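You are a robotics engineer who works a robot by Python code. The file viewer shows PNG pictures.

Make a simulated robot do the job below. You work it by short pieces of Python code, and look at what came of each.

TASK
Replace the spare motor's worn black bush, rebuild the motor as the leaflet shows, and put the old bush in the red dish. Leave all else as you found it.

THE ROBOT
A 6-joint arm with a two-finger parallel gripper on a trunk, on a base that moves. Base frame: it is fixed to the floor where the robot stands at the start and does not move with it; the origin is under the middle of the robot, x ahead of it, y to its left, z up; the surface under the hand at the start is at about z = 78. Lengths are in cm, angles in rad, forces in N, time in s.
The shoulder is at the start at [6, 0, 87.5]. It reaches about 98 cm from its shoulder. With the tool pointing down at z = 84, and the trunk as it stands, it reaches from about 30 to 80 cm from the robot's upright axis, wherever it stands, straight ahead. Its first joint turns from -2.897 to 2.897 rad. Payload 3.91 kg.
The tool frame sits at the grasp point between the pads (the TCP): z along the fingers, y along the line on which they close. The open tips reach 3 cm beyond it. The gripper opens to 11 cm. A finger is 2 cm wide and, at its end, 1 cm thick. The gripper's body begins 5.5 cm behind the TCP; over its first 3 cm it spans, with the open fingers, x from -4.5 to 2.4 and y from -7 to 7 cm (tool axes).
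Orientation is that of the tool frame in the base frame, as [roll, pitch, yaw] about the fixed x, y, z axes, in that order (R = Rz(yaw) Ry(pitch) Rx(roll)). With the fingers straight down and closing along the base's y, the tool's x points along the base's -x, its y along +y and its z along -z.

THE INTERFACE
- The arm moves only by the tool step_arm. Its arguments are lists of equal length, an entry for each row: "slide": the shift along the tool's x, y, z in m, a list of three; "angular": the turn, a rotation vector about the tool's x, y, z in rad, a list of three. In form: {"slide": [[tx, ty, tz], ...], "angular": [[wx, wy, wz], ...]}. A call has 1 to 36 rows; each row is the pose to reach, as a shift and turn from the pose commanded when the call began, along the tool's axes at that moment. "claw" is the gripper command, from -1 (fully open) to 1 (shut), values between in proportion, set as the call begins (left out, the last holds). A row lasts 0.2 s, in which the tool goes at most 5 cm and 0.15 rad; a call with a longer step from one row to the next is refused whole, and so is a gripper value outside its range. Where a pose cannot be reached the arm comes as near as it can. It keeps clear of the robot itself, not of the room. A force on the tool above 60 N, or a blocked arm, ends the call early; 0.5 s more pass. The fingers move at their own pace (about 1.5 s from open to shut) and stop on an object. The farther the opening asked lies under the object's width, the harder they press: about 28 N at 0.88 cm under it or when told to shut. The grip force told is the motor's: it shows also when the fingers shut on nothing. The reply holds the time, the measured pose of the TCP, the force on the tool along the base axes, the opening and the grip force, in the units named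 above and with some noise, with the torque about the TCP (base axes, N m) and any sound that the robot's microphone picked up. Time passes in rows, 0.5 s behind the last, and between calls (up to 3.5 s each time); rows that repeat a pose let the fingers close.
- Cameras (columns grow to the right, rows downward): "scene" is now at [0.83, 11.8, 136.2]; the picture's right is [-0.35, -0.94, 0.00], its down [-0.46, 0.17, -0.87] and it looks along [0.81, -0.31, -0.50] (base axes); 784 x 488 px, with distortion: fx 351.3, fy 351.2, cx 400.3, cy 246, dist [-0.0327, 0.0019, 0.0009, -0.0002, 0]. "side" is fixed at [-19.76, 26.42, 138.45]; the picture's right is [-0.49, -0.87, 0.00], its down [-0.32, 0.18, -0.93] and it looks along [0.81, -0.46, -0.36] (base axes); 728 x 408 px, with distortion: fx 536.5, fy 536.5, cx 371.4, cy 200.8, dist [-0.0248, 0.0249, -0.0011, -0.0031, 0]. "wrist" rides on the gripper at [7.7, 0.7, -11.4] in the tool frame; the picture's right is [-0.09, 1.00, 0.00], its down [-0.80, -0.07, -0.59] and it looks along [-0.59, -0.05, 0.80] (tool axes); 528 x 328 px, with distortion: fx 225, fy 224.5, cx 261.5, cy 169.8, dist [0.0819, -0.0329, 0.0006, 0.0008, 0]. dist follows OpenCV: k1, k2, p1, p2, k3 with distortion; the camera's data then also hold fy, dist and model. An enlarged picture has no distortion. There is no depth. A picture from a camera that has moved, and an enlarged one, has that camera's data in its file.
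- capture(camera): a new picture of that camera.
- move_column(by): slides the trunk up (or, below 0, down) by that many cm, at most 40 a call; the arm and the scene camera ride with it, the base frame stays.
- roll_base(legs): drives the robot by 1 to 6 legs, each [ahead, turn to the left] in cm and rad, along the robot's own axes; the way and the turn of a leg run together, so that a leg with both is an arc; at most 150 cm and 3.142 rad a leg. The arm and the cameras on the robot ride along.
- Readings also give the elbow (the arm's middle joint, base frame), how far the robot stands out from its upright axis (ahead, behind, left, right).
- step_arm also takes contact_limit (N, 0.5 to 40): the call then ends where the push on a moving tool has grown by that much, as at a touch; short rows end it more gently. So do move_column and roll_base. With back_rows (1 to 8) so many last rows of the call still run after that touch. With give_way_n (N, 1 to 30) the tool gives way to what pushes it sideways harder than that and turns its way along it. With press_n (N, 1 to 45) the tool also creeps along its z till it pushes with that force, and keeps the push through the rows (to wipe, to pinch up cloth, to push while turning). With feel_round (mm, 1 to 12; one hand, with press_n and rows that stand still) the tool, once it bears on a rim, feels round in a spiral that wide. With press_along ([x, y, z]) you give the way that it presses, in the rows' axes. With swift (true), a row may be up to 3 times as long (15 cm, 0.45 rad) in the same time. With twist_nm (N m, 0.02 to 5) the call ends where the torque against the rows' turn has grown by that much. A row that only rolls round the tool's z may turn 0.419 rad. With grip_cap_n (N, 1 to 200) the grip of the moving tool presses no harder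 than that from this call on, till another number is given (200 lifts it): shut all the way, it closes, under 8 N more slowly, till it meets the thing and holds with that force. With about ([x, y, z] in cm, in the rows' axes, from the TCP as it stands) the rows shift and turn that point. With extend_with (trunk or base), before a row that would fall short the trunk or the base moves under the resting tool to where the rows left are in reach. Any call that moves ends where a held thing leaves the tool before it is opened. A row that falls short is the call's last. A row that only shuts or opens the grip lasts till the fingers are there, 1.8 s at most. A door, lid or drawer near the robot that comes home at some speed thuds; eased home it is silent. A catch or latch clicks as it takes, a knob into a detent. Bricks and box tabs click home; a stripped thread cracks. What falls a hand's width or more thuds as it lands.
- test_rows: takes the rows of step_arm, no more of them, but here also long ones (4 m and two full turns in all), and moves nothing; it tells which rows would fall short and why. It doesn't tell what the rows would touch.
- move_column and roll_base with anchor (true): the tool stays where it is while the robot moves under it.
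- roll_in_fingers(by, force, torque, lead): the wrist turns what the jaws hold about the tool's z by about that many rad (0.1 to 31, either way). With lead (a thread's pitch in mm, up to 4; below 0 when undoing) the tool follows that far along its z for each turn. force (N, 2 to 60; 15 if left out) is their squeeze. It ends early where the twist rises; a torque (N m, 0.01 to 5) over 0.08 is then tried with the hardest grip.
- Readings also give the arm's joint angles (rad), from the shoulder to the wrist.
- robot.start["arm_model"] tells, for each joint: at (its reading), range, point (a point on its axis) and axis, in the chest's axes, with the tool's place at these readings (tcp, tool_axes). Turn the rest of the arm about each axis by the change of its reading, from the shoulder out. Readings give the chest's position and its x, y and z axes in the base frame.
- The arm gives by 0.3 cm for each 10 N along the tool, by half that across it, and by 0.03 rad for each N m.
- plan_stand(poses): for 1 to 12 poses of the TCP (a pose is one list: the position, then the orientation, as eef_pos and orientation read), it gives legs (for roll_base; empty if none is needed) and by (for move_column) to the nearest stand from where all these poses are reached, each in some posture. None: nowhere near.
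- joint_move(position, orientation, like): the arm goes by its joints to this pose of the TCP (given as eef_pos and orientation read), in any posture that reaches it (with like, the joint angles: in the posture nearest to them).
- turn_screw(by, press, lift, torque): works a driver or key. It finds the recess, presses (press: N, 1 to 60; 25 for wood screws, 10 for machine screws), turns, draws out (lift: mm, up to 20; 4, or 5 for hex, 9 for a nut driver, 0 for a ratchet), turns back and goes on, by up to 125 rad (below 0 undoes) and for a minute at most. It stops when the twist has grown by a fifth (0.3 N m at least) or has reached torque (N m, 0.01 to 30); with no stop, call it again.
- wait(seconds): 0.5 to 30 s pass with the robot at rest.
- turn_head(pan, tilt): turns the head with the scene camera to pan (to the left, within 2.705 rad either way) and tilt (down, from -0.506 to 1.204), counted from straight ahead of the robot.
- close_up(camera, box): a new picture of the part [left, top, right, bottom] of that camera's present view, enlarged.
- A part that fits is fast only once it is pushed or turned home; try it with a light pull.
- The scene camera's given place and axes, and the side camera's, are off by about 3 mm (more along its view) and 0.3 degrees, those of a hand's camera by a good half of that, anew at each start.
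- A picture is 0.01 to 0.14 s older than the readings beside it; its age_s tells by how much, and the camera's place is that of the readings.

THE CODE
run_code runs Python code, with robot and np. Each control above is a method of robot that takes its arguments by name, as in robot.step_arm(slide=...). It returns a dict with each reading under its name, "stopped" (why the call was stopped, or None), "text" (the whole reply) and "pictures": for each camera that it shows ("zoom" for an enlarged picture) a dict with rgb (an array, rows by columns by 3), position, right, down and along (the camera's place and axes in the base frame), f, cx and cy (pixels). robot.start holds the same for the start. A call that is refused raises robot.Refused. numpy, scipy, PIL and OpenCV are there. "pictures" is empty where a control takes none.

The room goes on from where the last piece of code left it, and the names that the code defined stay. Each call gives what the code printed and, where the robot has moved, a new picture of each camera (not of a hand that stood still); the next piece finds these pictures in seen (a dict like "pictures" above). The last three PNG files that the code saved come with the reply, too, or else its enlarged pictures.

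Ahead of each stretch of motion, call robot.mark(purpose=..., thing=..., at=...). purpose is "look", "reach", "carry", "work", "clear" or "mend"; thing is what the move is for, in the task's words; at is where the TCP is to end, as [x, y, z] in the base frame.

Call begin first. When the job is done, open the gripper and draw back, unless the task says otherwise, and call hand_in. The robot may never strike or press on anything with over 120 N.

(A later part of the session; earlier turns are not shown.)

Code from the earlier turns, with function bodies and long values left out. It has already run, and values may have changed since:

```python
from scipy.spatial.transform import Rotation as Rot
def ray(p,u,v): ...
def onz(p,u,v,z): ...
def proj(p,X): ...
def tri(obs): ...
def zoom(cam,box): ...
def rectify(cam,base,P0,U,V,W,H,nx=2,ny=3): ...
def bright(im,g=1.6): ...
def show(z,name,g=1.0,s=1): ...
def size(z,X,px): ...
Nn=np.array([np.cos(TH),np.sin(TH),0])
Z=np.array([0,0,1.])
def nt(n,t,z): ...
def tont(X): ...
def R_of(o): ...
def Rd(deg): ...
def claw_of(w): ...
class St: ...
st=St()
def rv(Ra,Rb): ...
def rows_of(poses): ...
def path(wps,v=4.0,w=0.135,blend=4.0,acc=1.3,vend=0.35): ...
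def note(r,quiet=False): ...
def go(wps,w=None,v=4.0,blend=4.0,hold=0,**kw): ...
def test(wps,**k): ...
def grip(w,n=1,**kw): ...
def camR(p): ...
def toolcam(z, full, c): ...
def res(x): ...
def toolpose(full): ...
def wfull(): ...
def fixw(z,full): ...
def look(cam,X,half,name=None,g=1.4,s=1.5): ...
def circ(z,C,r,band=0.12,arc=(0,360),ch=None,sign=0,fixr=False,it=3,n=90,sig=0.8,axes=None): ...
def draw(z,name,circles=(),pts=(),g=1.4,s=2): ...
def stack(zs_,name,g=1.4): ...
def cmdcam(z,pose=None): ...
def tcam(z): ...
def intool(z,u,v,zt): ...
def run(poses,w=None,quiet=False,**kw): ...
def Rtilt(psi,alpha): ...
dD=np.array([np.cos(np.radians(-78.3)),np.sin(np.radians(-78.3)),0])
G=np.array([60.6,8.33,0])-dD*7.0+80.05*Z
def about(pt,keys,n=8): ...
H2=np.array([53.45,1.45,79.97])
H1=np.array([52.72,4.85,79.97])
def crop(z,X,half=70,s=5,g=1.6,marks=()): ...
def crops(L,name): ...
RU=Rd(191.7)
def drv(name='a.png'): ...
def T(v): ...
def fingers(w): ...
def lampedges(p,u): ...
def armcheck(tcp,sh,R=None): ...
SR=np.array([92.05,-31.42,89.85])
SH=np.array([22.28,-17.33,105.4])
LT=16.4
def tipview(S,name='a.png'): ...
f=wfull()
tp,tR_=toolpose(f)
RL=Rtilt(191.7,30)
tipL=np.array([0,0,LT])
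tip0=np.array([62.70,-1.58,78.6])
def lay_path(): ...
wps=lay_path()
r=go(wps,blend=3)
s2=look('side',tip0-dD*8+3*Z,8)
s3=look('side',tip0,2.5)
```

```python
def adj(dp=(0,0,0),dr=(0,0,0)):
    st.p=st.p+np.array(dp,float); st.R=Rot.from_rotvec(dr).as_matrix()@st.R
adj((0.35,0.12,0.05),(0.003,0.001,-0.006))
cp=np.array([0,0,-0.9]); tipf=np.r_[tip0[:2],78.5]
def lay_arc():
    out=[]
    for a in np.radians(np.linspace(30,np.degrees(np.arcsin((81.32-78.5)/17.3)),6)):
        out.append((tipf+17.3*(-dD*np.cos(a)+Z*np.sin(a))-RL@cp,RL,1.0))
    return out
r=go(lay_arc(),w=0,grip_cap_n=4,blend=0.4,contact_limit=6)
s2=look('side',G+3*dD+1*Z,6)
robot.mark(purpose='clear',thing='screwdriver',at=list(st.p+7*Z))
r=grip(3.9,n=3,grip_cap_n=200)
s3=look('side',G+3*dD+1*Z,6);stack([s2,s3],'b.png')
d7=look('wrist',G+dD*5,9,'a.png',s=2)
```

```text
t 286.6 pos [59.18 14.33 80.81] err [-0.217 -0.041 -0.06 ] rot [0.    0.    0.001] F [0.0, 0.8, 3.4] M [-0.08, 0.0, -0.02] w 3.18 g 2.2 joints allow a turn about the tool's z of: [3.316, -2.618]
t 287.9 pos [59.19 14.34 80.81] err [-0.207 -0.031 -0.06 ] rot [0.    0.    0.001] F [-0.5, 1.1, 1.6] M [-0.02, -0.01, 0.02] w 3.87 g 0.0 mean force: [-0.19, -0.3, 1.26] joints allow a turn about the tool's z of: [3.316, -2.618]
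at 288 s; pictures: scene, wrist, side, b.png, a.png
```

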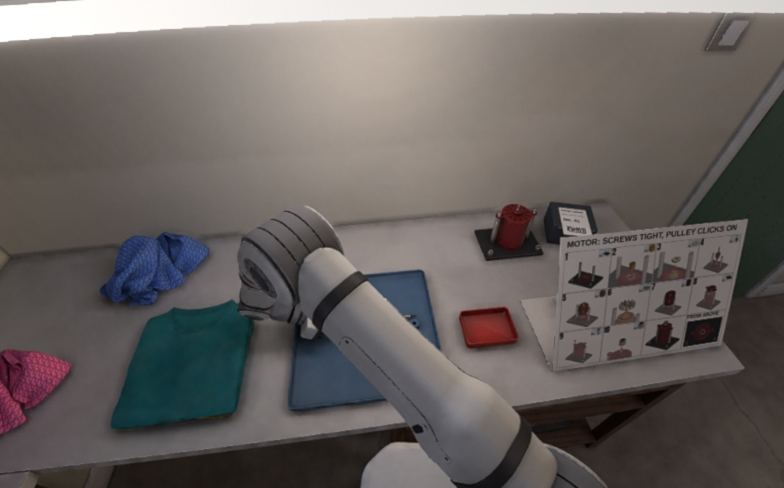

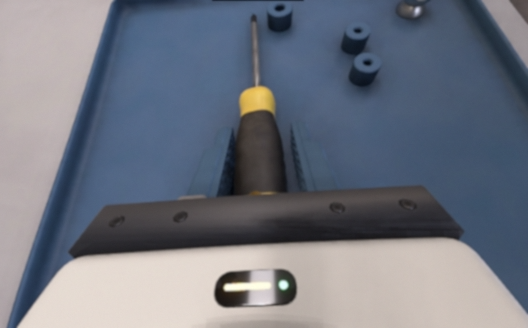

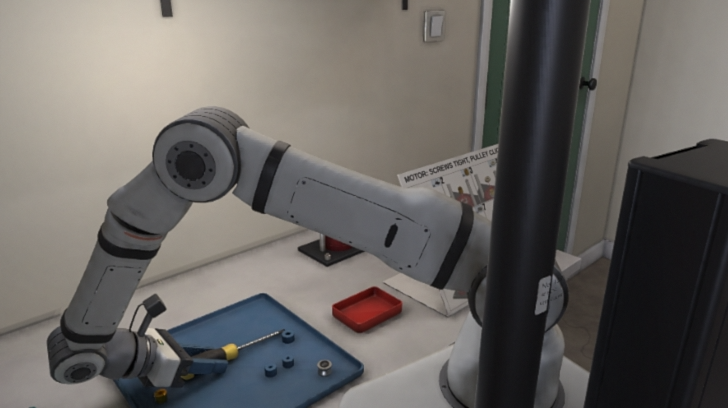

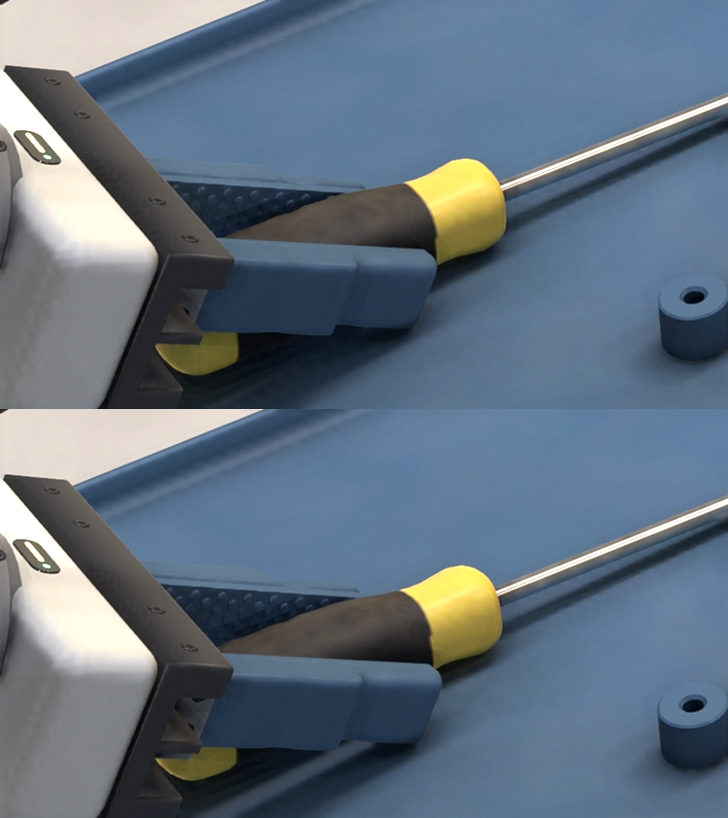

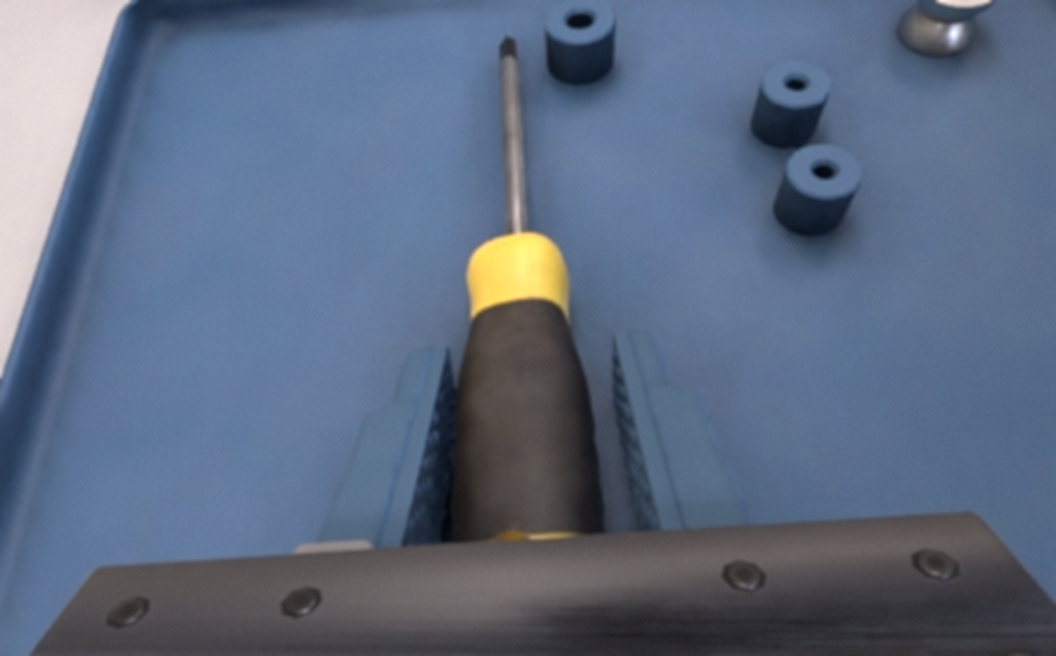

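```python
adj((-0.1,0,0))
RF=Rd(155)
SLx=np.array([89.65,-21.62,0]); SRx=np.array([91.98,-31.40,0])
r=go([(st.p+1.5*Z,st.R,1.5),(st.p+6*Z,st.R)],w=5.0)
s3=look('side',G+2*dD+1*Z,8)
robot.mark(purpose='reach',thing='left screw',at=list(SLx+92.9*Z))
wps=[(nt(68,-20,96),Rtilt(175,80)),(SLx+97.5*Z,RF),(SLx+94.6*Z,RF,1.5)]
r=go(wps,w=2.0,blend=6)
def fview(S,name='a.png',half=100,s=3,hw=2.5):
    w_=cmdcam(look('wrist',S,hw)); s_=look('side',S+.5*Z,2);h_=look('scene',S+.5*Z,2)
    crops([crop(w_,S,half=half,s=s,g=1.3,marks=[T([0,0,k]) for k in (3,(st.p[2]-S[2]))]),crop(s_,S+1*Z,half=half,s=s),crop(h_,S+1*Z,half=half,s=s)],name); return w_,s_,h_
w_,s_,h_=fview(SLx+90.25*Z); show(s3,'b.png',1.4)
print(circ(w_,SLx+90.15*Z,0.46))
```

```text
t 289.3 pos [59.25 14.26 86.72] err [-0.047 -0.111 -0.15 ] rot [0.002 0.001 0.001] F [0.3, 0.9, 0.1] M [0.01, 0.03, -0.01] w 4.99 g 0.1 joints allow a turn about the tool's z of: [3.316, -2.443]
t 293.4 pos [ 89.63 -21.59  94.6 ] err [-0.02  0.03  0.  ] rot [-0.007 -0.001  0.001] F [0.2, 0.8, 0.8] M [-0.02, 0.02, 0.05] w 1.99 g 0.0 joints allow a turn about the tool's z of: [4.189, -1.745]
(array([ 89.67 , -21.631,  90.15 ]), 0.455, 0.0045)
at 293 s; pictures: scene, wrist, side, a.png, b.png
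```

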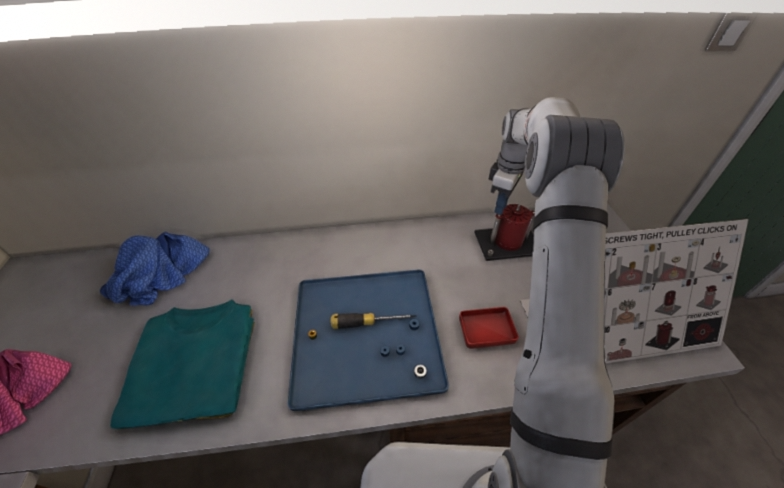

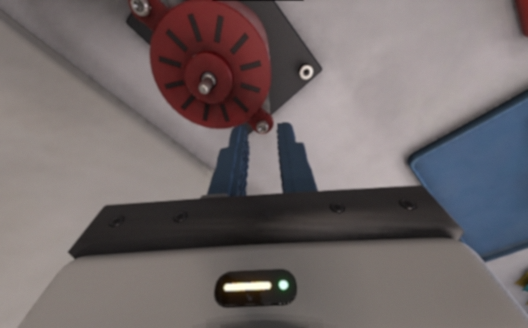

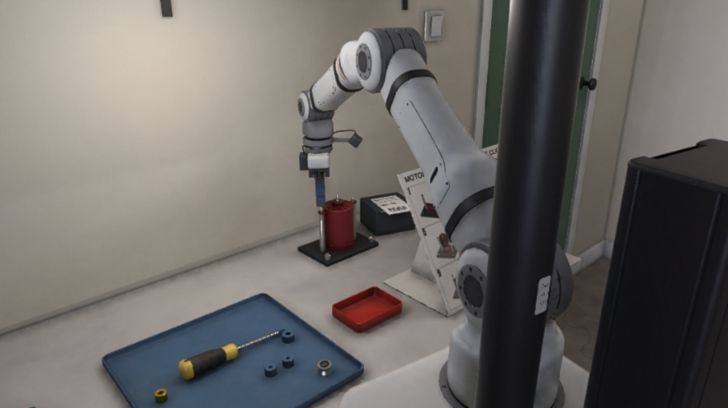

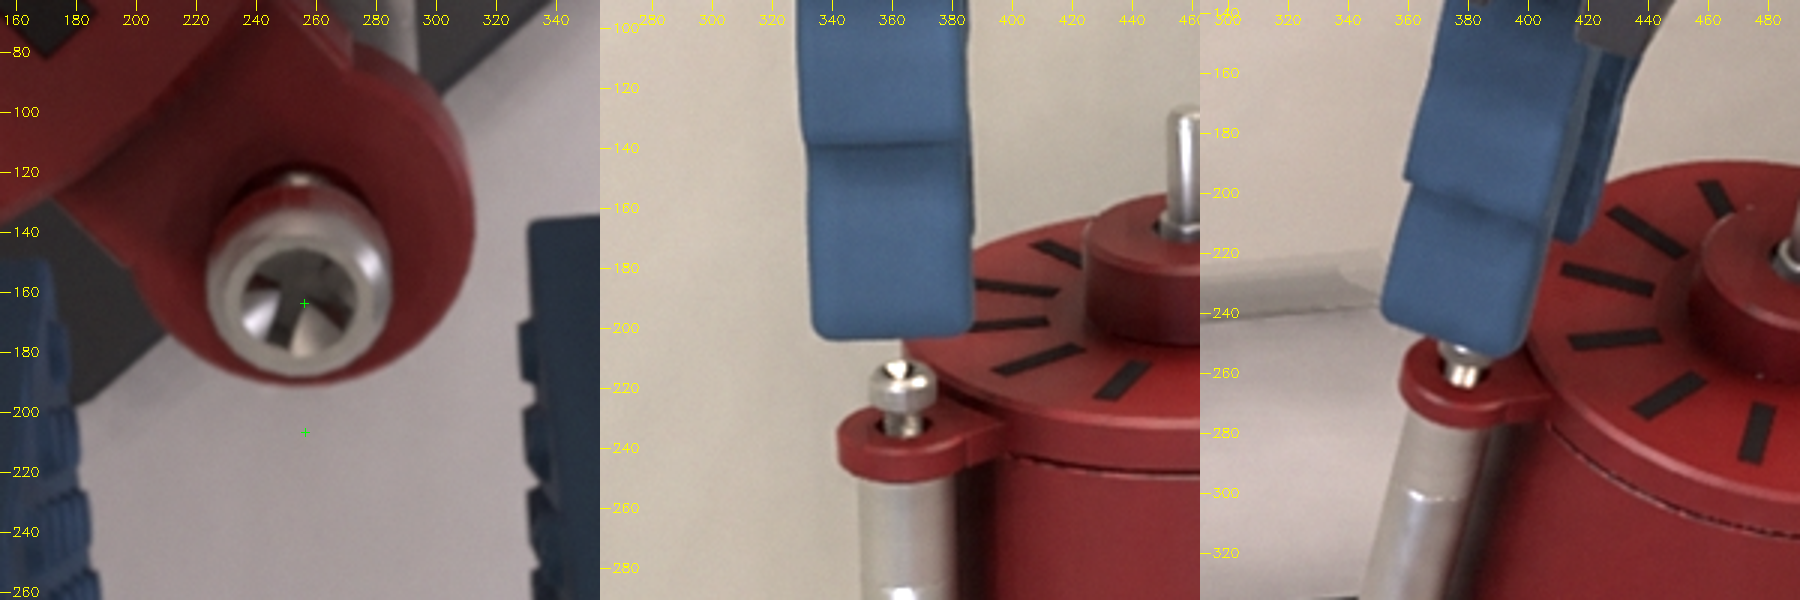

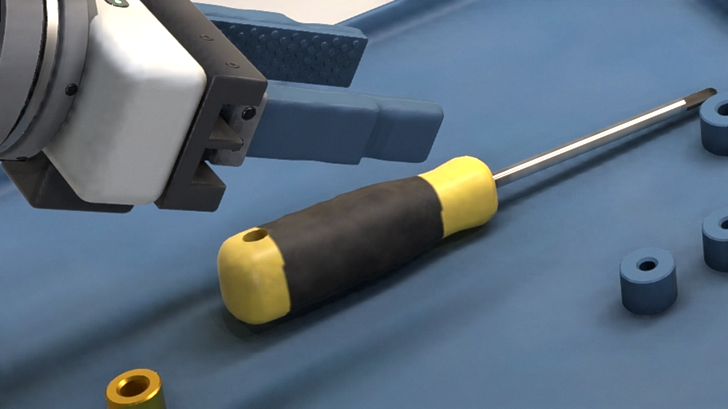

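```python
pg=T([0.06,-0.02,1.6]); print(pg)
r=go([(pg,RF,0.6)],w=1.7,contact_limit=4)
w_,s_,h_=fview(SLx+90.4*Z,'b.png'); print(circ(tcam(w_),[0,0,2.7],0.46))
SL_G=(st.p.copy(),st.R.copy())
```

```text
[ 89.643 -21.683  93.   ]
t 294.7 pos [ 89.59 -21.81  92.9 ] err [-0.053 -0.127 -0.1  ] rot [ 0.001 -0.001  0.001] F [-0.5, -0.8, 0.0] M [0.01, 0.02, -0.01] w 1.67 g 0.1 joints allow a turn about the tool's z of: [4.189, -1.745]
(array([-0.029,  0.022,  2.7  ]), 0.463, 0.0141)
at 295 s; pictures: scene, wrist, side, b.png
```

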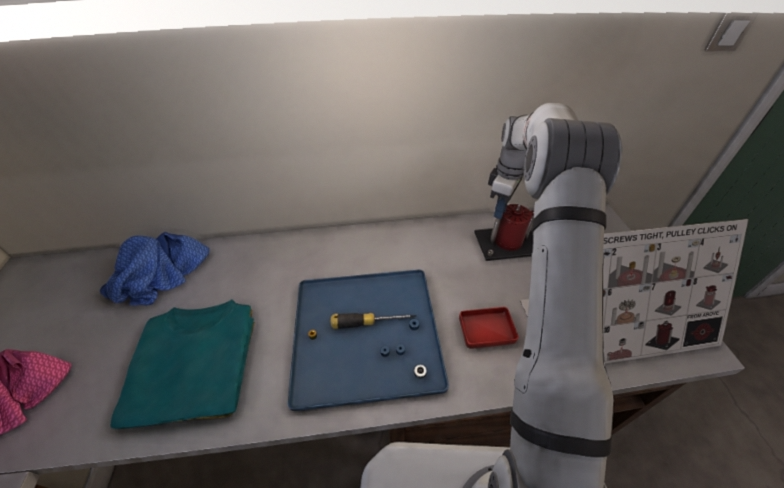

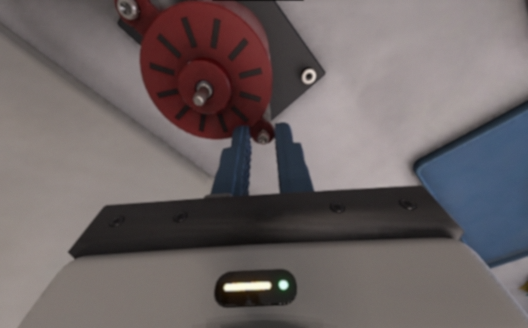

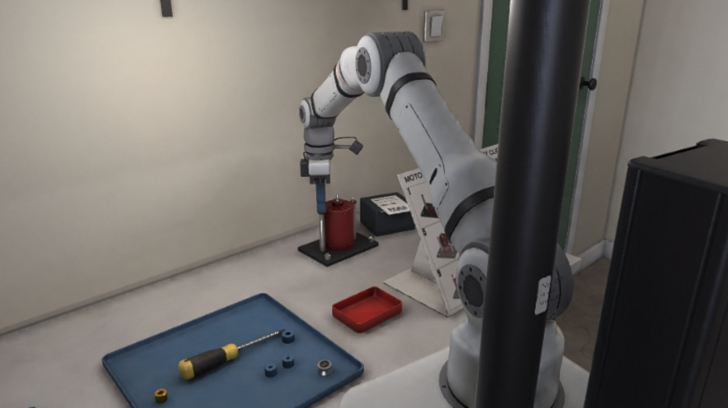

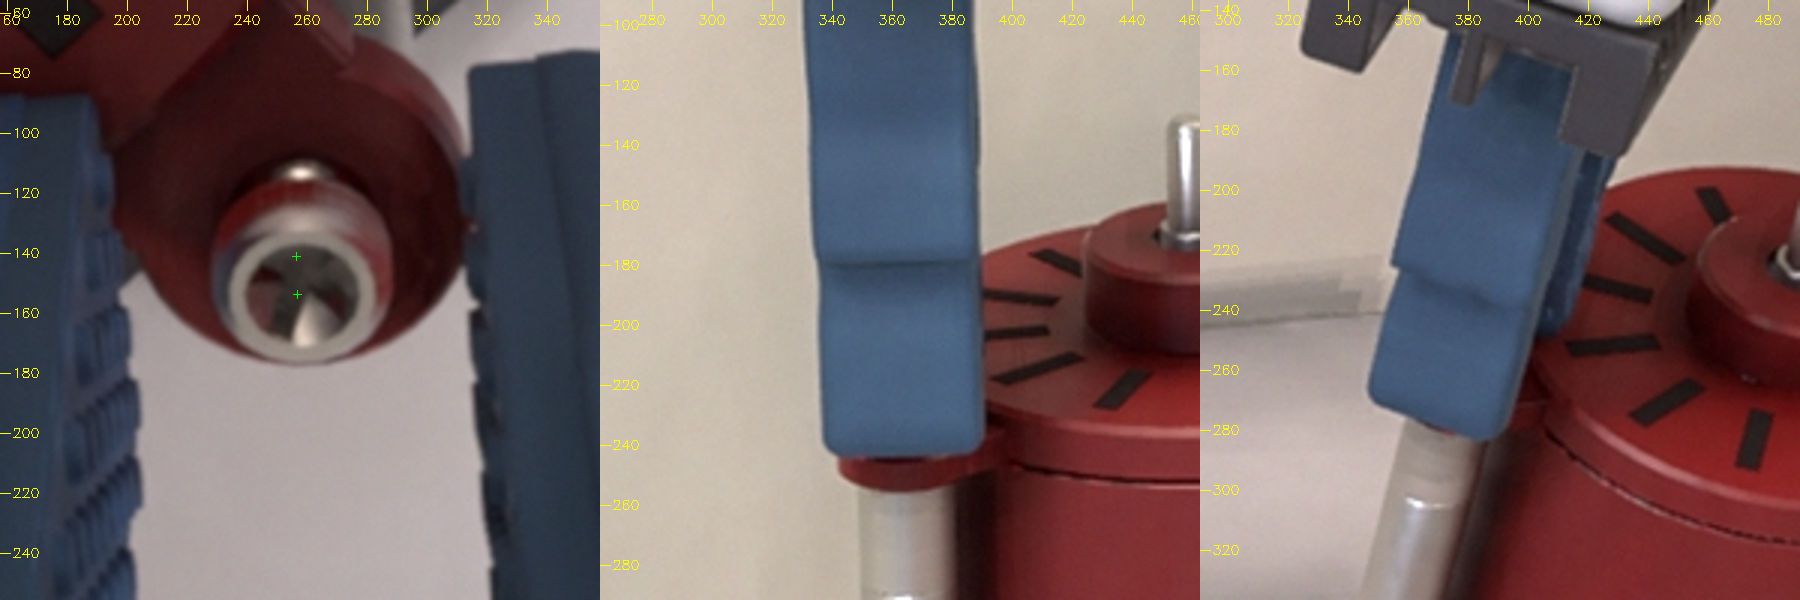

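```python
robot.mark(purpose='work',thing='left screw',at=list(st.p+0.4*Z))
r=robot.roll_in_fingers(by=-31,force=15,lead=-0.8); note(r)
def resync():
    tp,tR_=toolpose(wfull()); st.p=(st.mp+tp)/2; st.R=st.mR@Rot.from_rotvec(rv(st.mR,tR_)/2).as_matrix(); print('sync',st.p,np.degrees(np.arctan2(st.R[1,1],st.R[0,1])),st.R[:,2])
resync()
w_,s_,h_=fview(SLx+90.6*Z)
```

```text
t 310.9 pos [ 89.69 -21.67  93.62] err [0.047 0.013 0.62 ] rot [-0.    -0.003  1.395] F [0.3, -0.3, 1.0] M [0.01, -0.02, -0.02] w 0.83 g 19.4 fingers rolled: -4.538 strokes: 2 stopped: it has come off its thread and is still held
sync [ 89.692 -21.611  93.532] -124.97457123408101 [ 0.003  0.002 -1.   ]
at 311 s; pictures: scene, wrist, side, a.png
```

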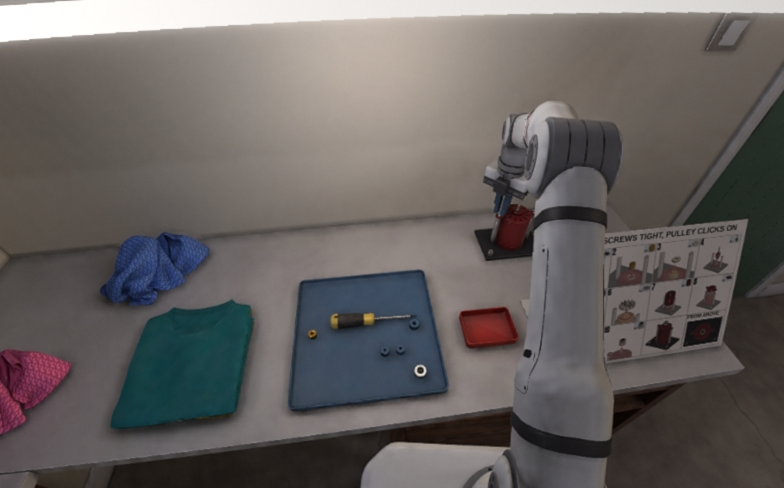

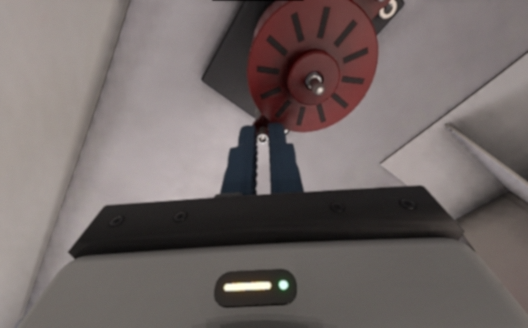

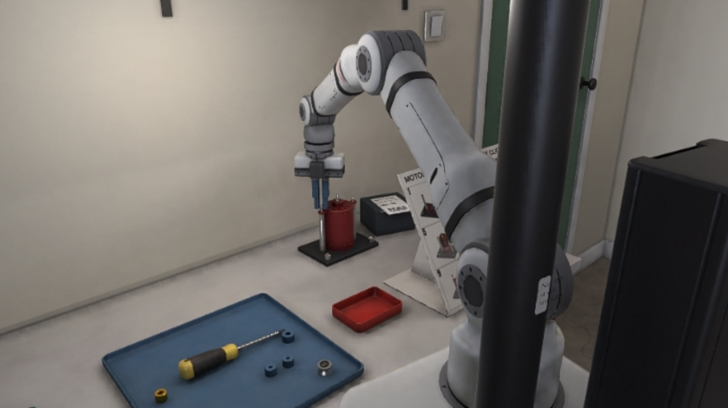

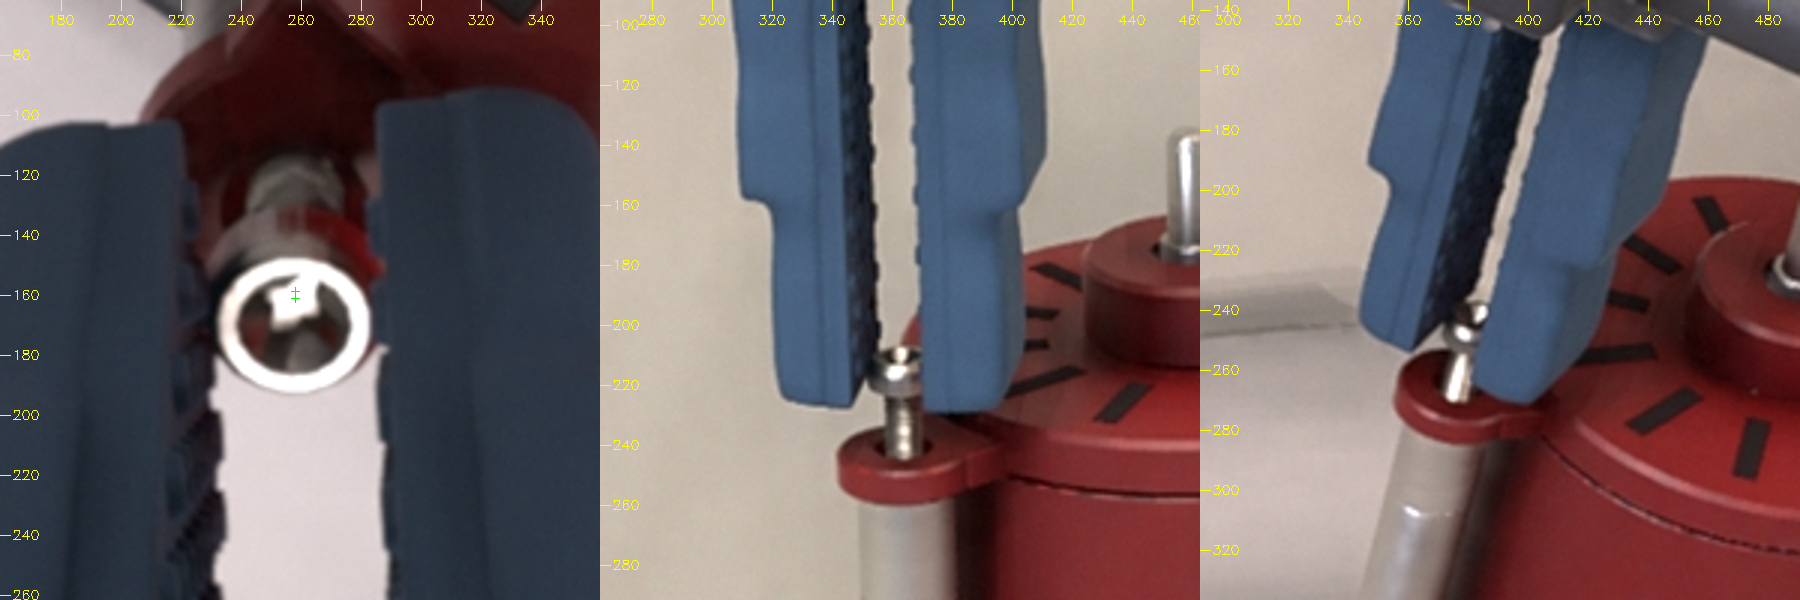

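```python
RH=Rd(200)
robot.mark(purpose='carry',thing='left screw',at=list(H1+3.05*Z))
wps=[(st.p+1.2*Z,st.R,0.8),(st.p+3.5*Z,st.R),(nt(66,-22,94),Rd(212)),(H1+8*Z,RH),(H1+4.7*Z,RH,1.5)]
r=go(wps,blend=5)
w_,s_,h_=fview(H1)
print(circ(w_,H1,0.96,band=0.25),circ(w_,H1,0.4,band=0.15)); draw(w_,'b.png')
```

```text
t 314.9 pos [52.68  4.78 84.65] err [-0.04 -0.07 -0.02] rot [-0.003 -0.002 -0.004] F [0.0, 0.8, 0.4] M [-0.02, 0.0, 0.02] w 0.83 g 19.4 joints allow a turn about the tool's z of: [4.189, -1.745]
(array([52.841,  4.918, 79.97 ]), 1.005, 0.0088) (array([52.851,  4.893, 79.97 ]), 0.289, 0.006)
at 315 s; pictures: scene, wrist, side, a.png, b.png
```

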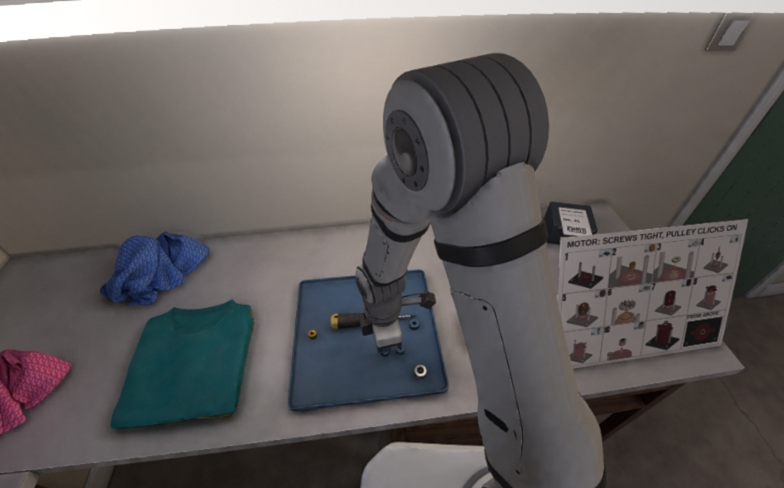

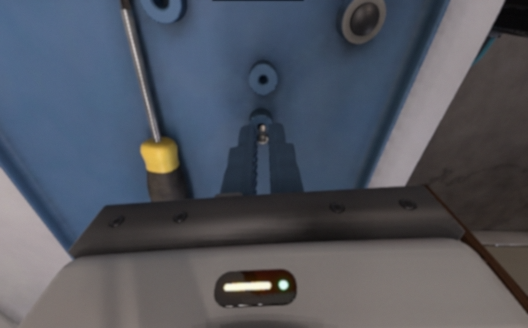

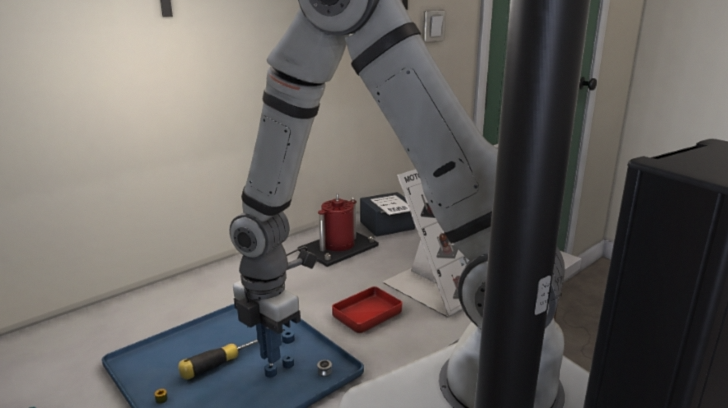

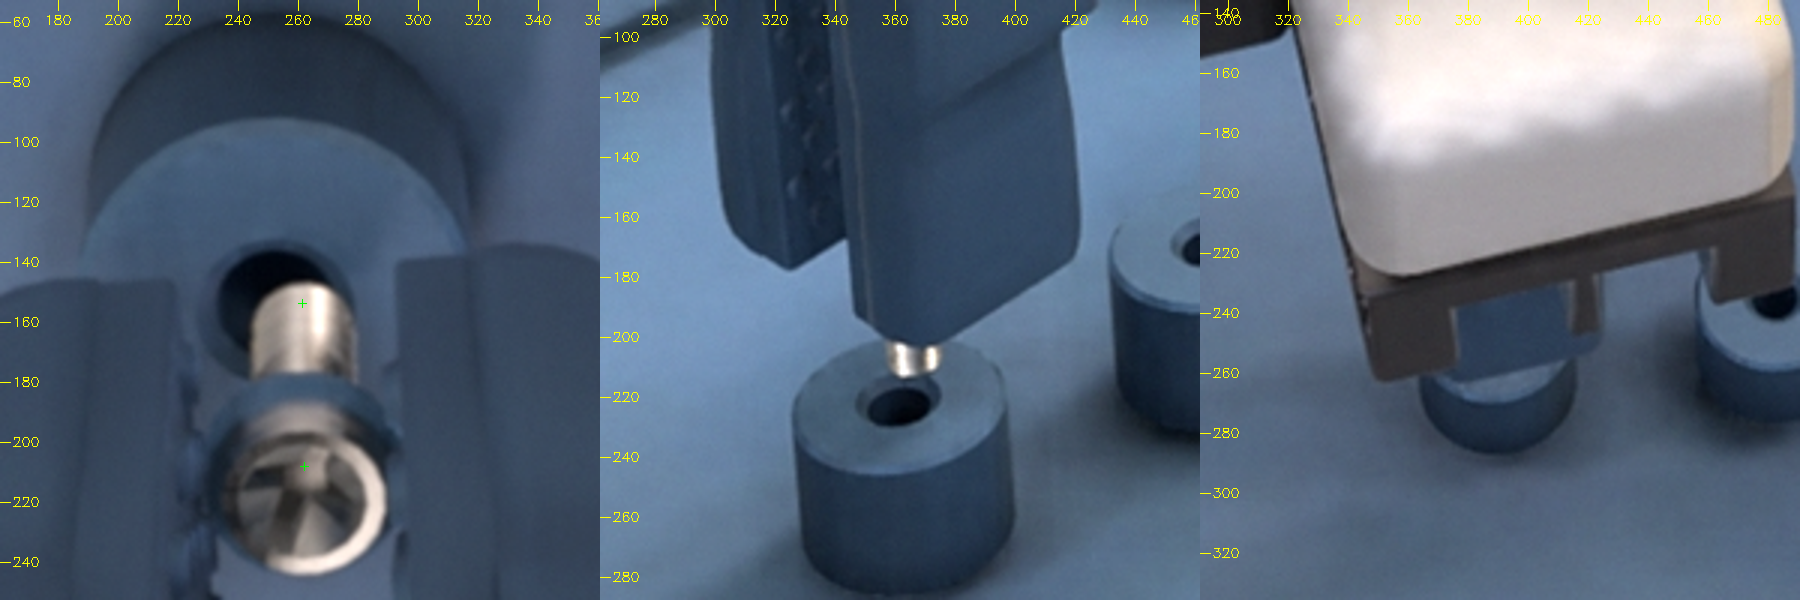

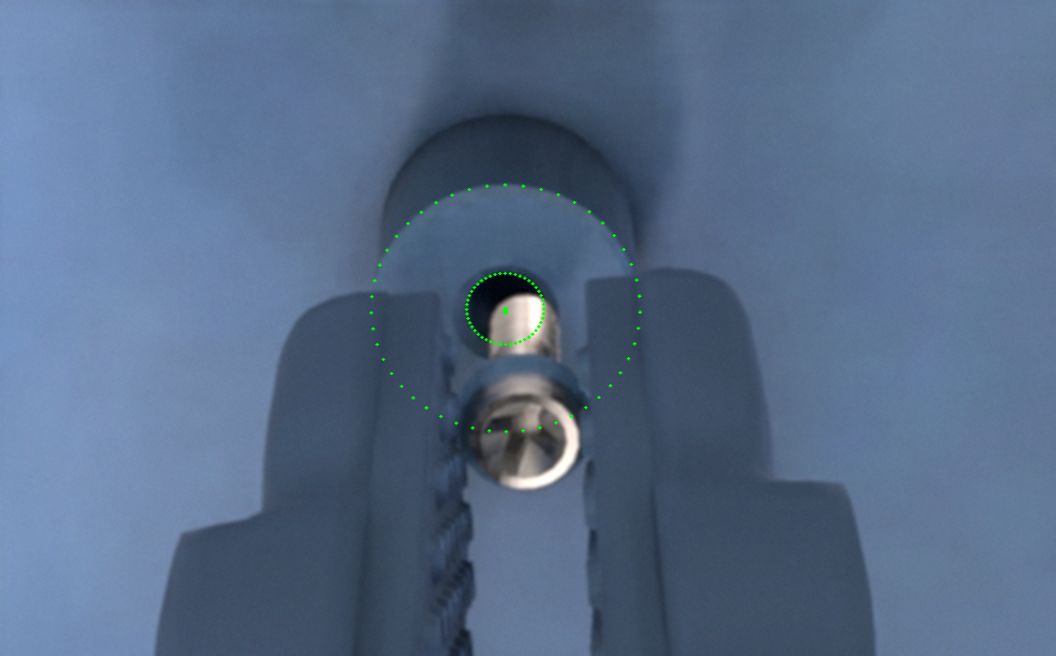

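```python
p0=T([-0.08,-0.14,0.15])
r=go([(p0,RH,0.3),(np.r_[p0[:2],82.6],RH,0.3)],blend=0.05,contact_limit=3)
w_,s_,h_=fview(H1)
```

```text
t 317.1 pos [52.97  4.96 82.89] err [ 0.146 -0.013 -0.004] rot [-0.003 -0.002 -0.004] F [-0.3, -0.2, 1.6] M [0.06, 0.02, 0.02] w 0.83 g 19.4 joints allow a turn about the tool's z of: [4.189, -1.745] stopped in row 8: the force on the tool changed by as much as was asked; the commanded pose now lies on the row's line, as far along as the tool got
cmd now [52.824  4.973 82.894]
at 317 s; pictures: scene, wrist, side, a.png
```

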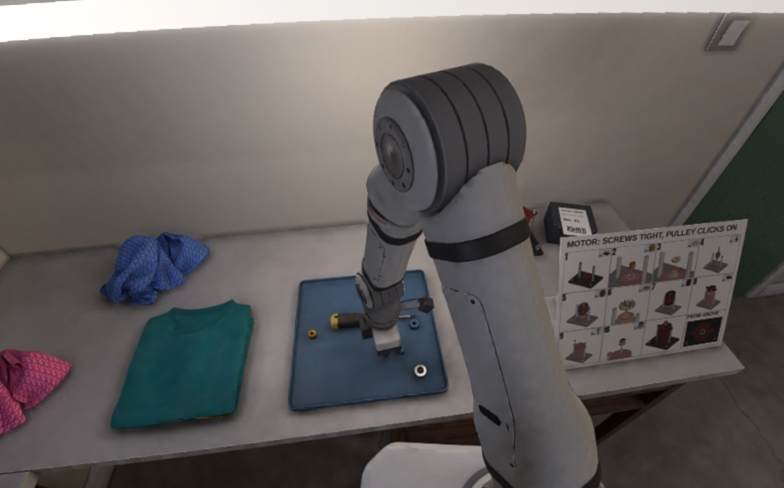

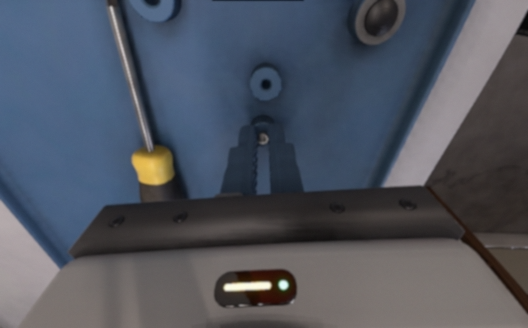

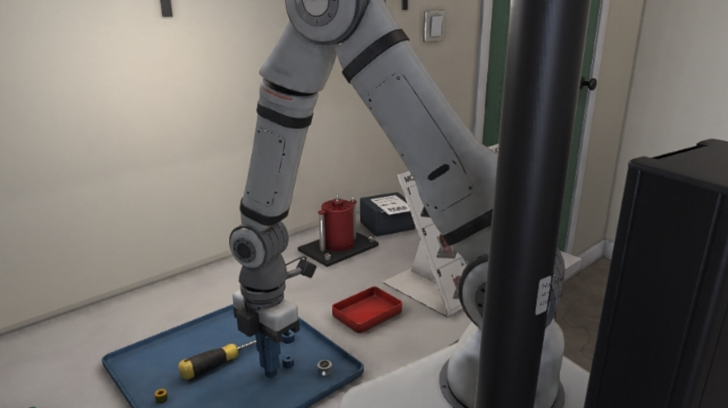

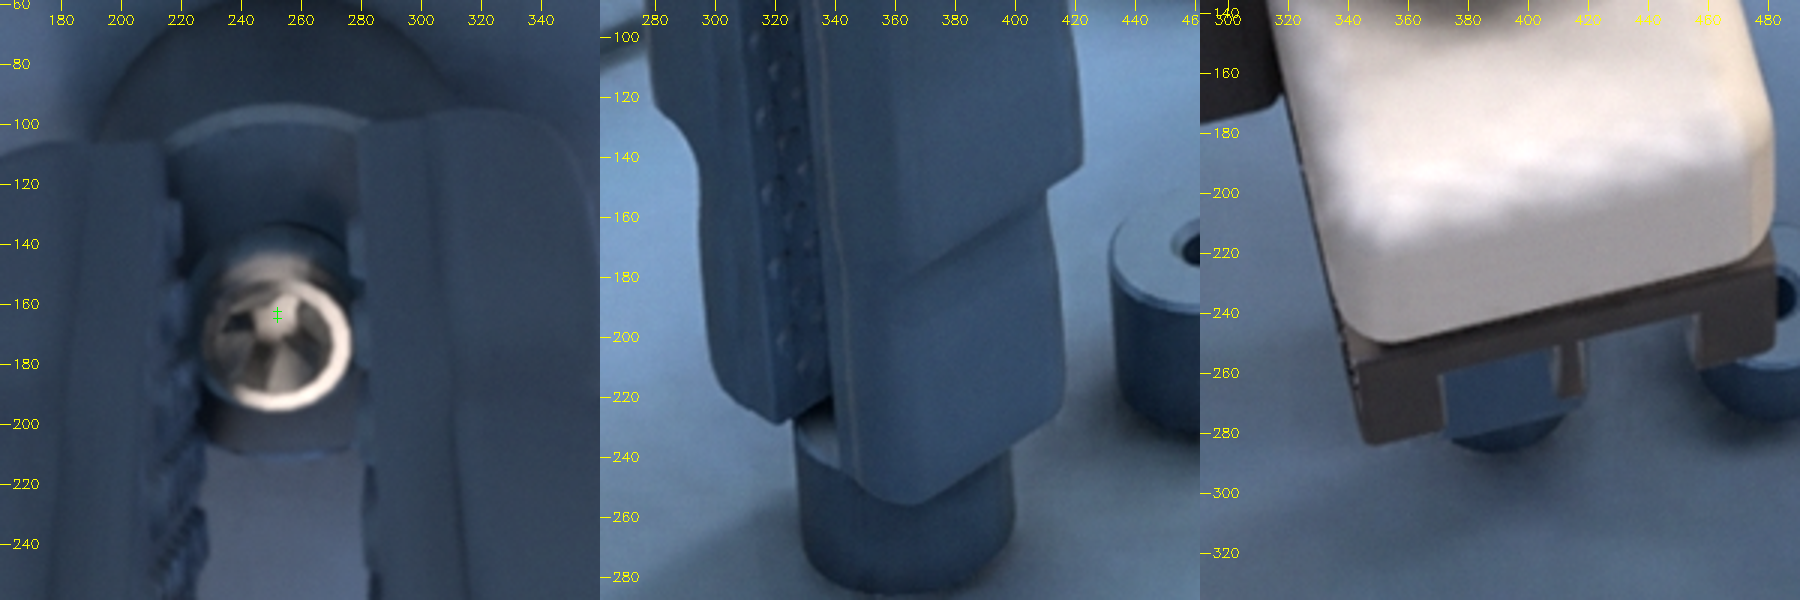

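```python
H1_G=(st.p.copy(),st.R.copy())
wz=cmdcam(look('wrist',H2,2.5)); H2c=circ(wz,H2+np.array([.1,.1,-.07]),1.0,band=0.25)[0]; print(H2c, circ(wz,H2c,0.29))
robot.mark(purpose='clear',thing='left screw',at=list(st.p+3*Z))
r=grip(2.0)
z1=cmdcam(look('wrist',H1,2.5))
robot.mark(purpose='reach',thing='right screw',at=list(SRx+93*Z))
SRx=np.array([91.98,-31.46,0])
wps=[(st.p+5*Z,st.R),(nt(69,-30,97),Rd(175)),(SRx-2*Nn+98.5*Z,RF),(SRx+94.6*Z,RF,1.5)]
r=go(wps,blend=5)
w_,s_,h_=fview(SRx+90.4*Z); print(circ(w_,SRx+90.3*Z,0.46,band=0.2)); show(z1,'b.png')
```

```text
[53.579  1.388 79.9  ] (array([53.584,  1.402, 79.9  ]), 0.293, 0.0023)
t 317.7 pos [52.97  4.96 82.88] err [ 0.146 -0.013 -0.014] rot [-0.003 -0.002 -0.004] F [-0.3, -0.1, 0.5] M [-0.01, -0.01, 0.0] w 2.04 g 0.0 mean force: [0.1, -0.03, 0.74] joints allow a turn about the tool's z of: [4.189, -1.745]
t 322.3 pos [ 91.82 -31.55  94.62] err [-0.16 -0.09  0.02] rot [0.001 0.    0.001] F [-0.4, -0.3, 0.0] M [0.0, -0.01, 0.02] w 2.04 g 0.1 joints allow a turn about the tool's z of: [4.189, -1.571]
(array([ 92.046, -31.479,  90.3  ]), 0.448, 0.0322)
at 322 s; pictures: scene, wrist, side, a.png, b.png
```

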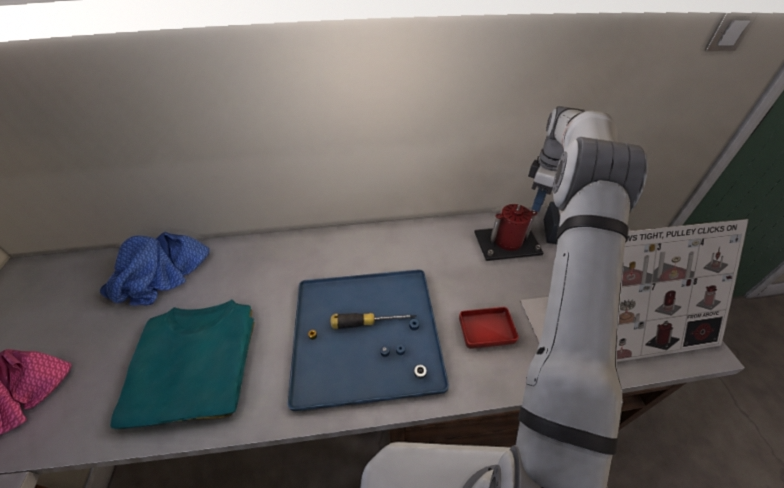

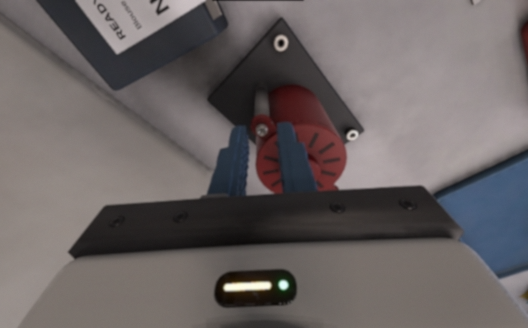

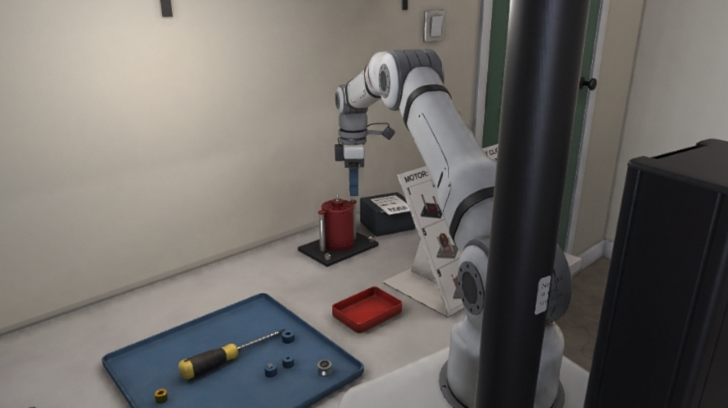

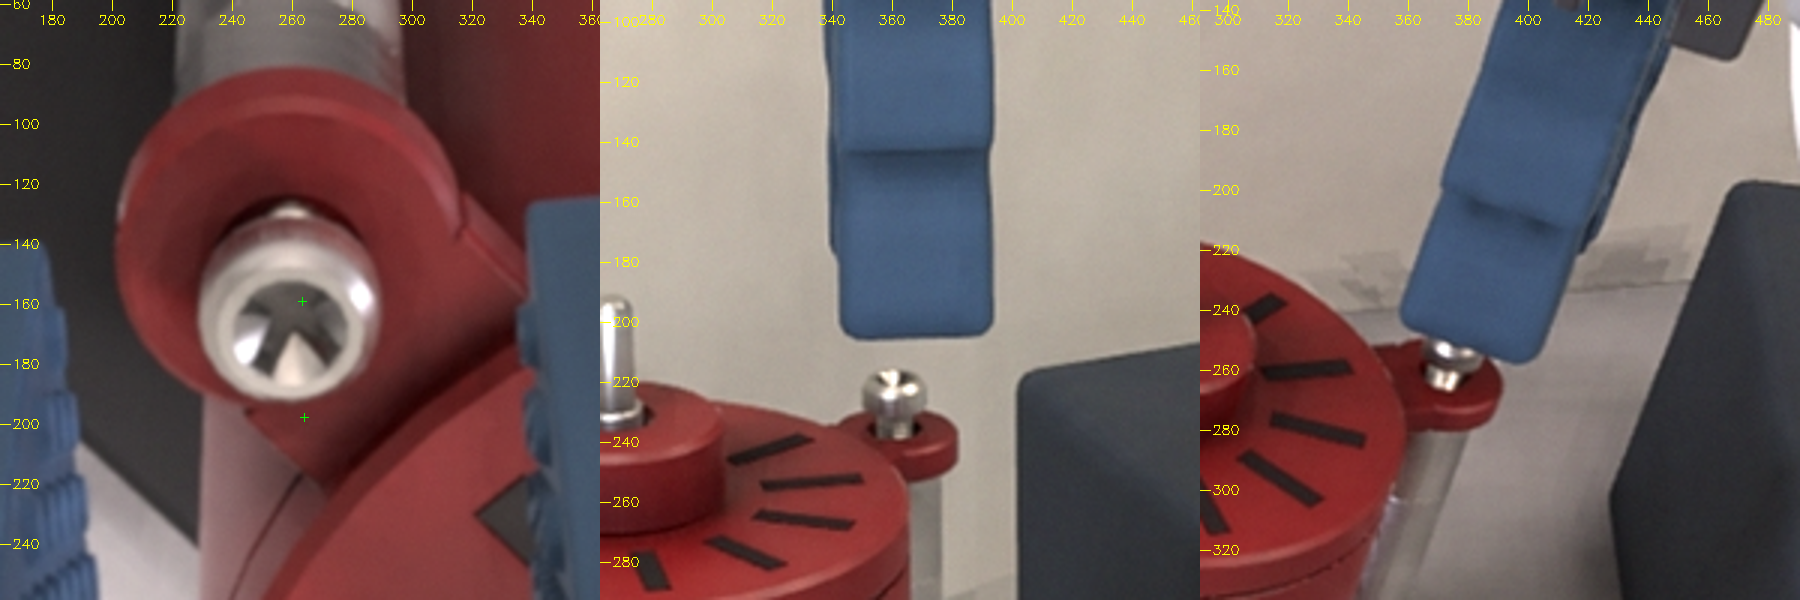

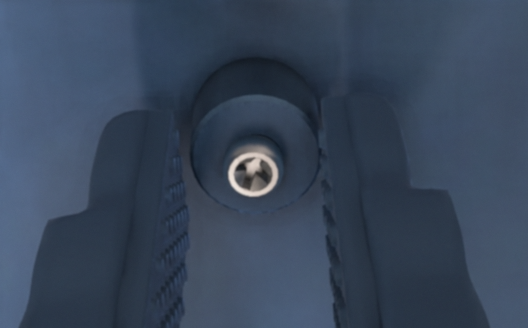

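```python
pg=T([-0.19,-0.06,1.64]); print(pg)
r=go([(pg,RF,0.6)],w=1.7,contact_limit=4)
w_,s_,h_=fview(SRx+90.35*Z,'b.png'); c=circ(tcam(w_),[0,0,2.7],0.46); print(c)
SR_G=(st.p.copy(),st.R.copy())
if np.hypot(*c[0][:2])<0.12:
    robot.mark(purpose='work',thing='right screw',at=list(st.p+0.5*Z))
    r=robot.roll_in_fingers(by=-31,force=15,lead=-0.8); note(r); resync()
    w_,s_,h_=fview(SRx+90.6*Z)
```

```text
[ 92.115 -31.313  92.96 ]
t 323.3 pos [ 92.07 -31.22  93.05] err [-0.045  0.093  0.09 ] rot [0.001 0.    0.001] F [-0.3, -0.4, -0.6] M [-0.01, 0.01, -0.01] w 1.74 g 0.1 joints allow a turn about the tool's z of: [4.189, -1.571]
(array([ 0.068, -0.049,  2.7  ]), 0.343, 0.015)
t 339.6 pos [ 91.86 -31.33  93.6 ] err [-0.255 -0.017  0.64 ] rot [-0.001  0.004  1.223] F [-0.8, -0.1, -0.2] M [-0.01, 0.0, -0.01] w 0.79 g 14.3 fingers rolled: -4.363 strokes: 2 stopped: it has come off its thread and is still held
sync [ 91.889 -31.284  93.56 ] -134.93521885433435 [-0.002 -0.001 -1.   ]
at 340 s; pictures: scene, wrist, side, b.png, a.png
```

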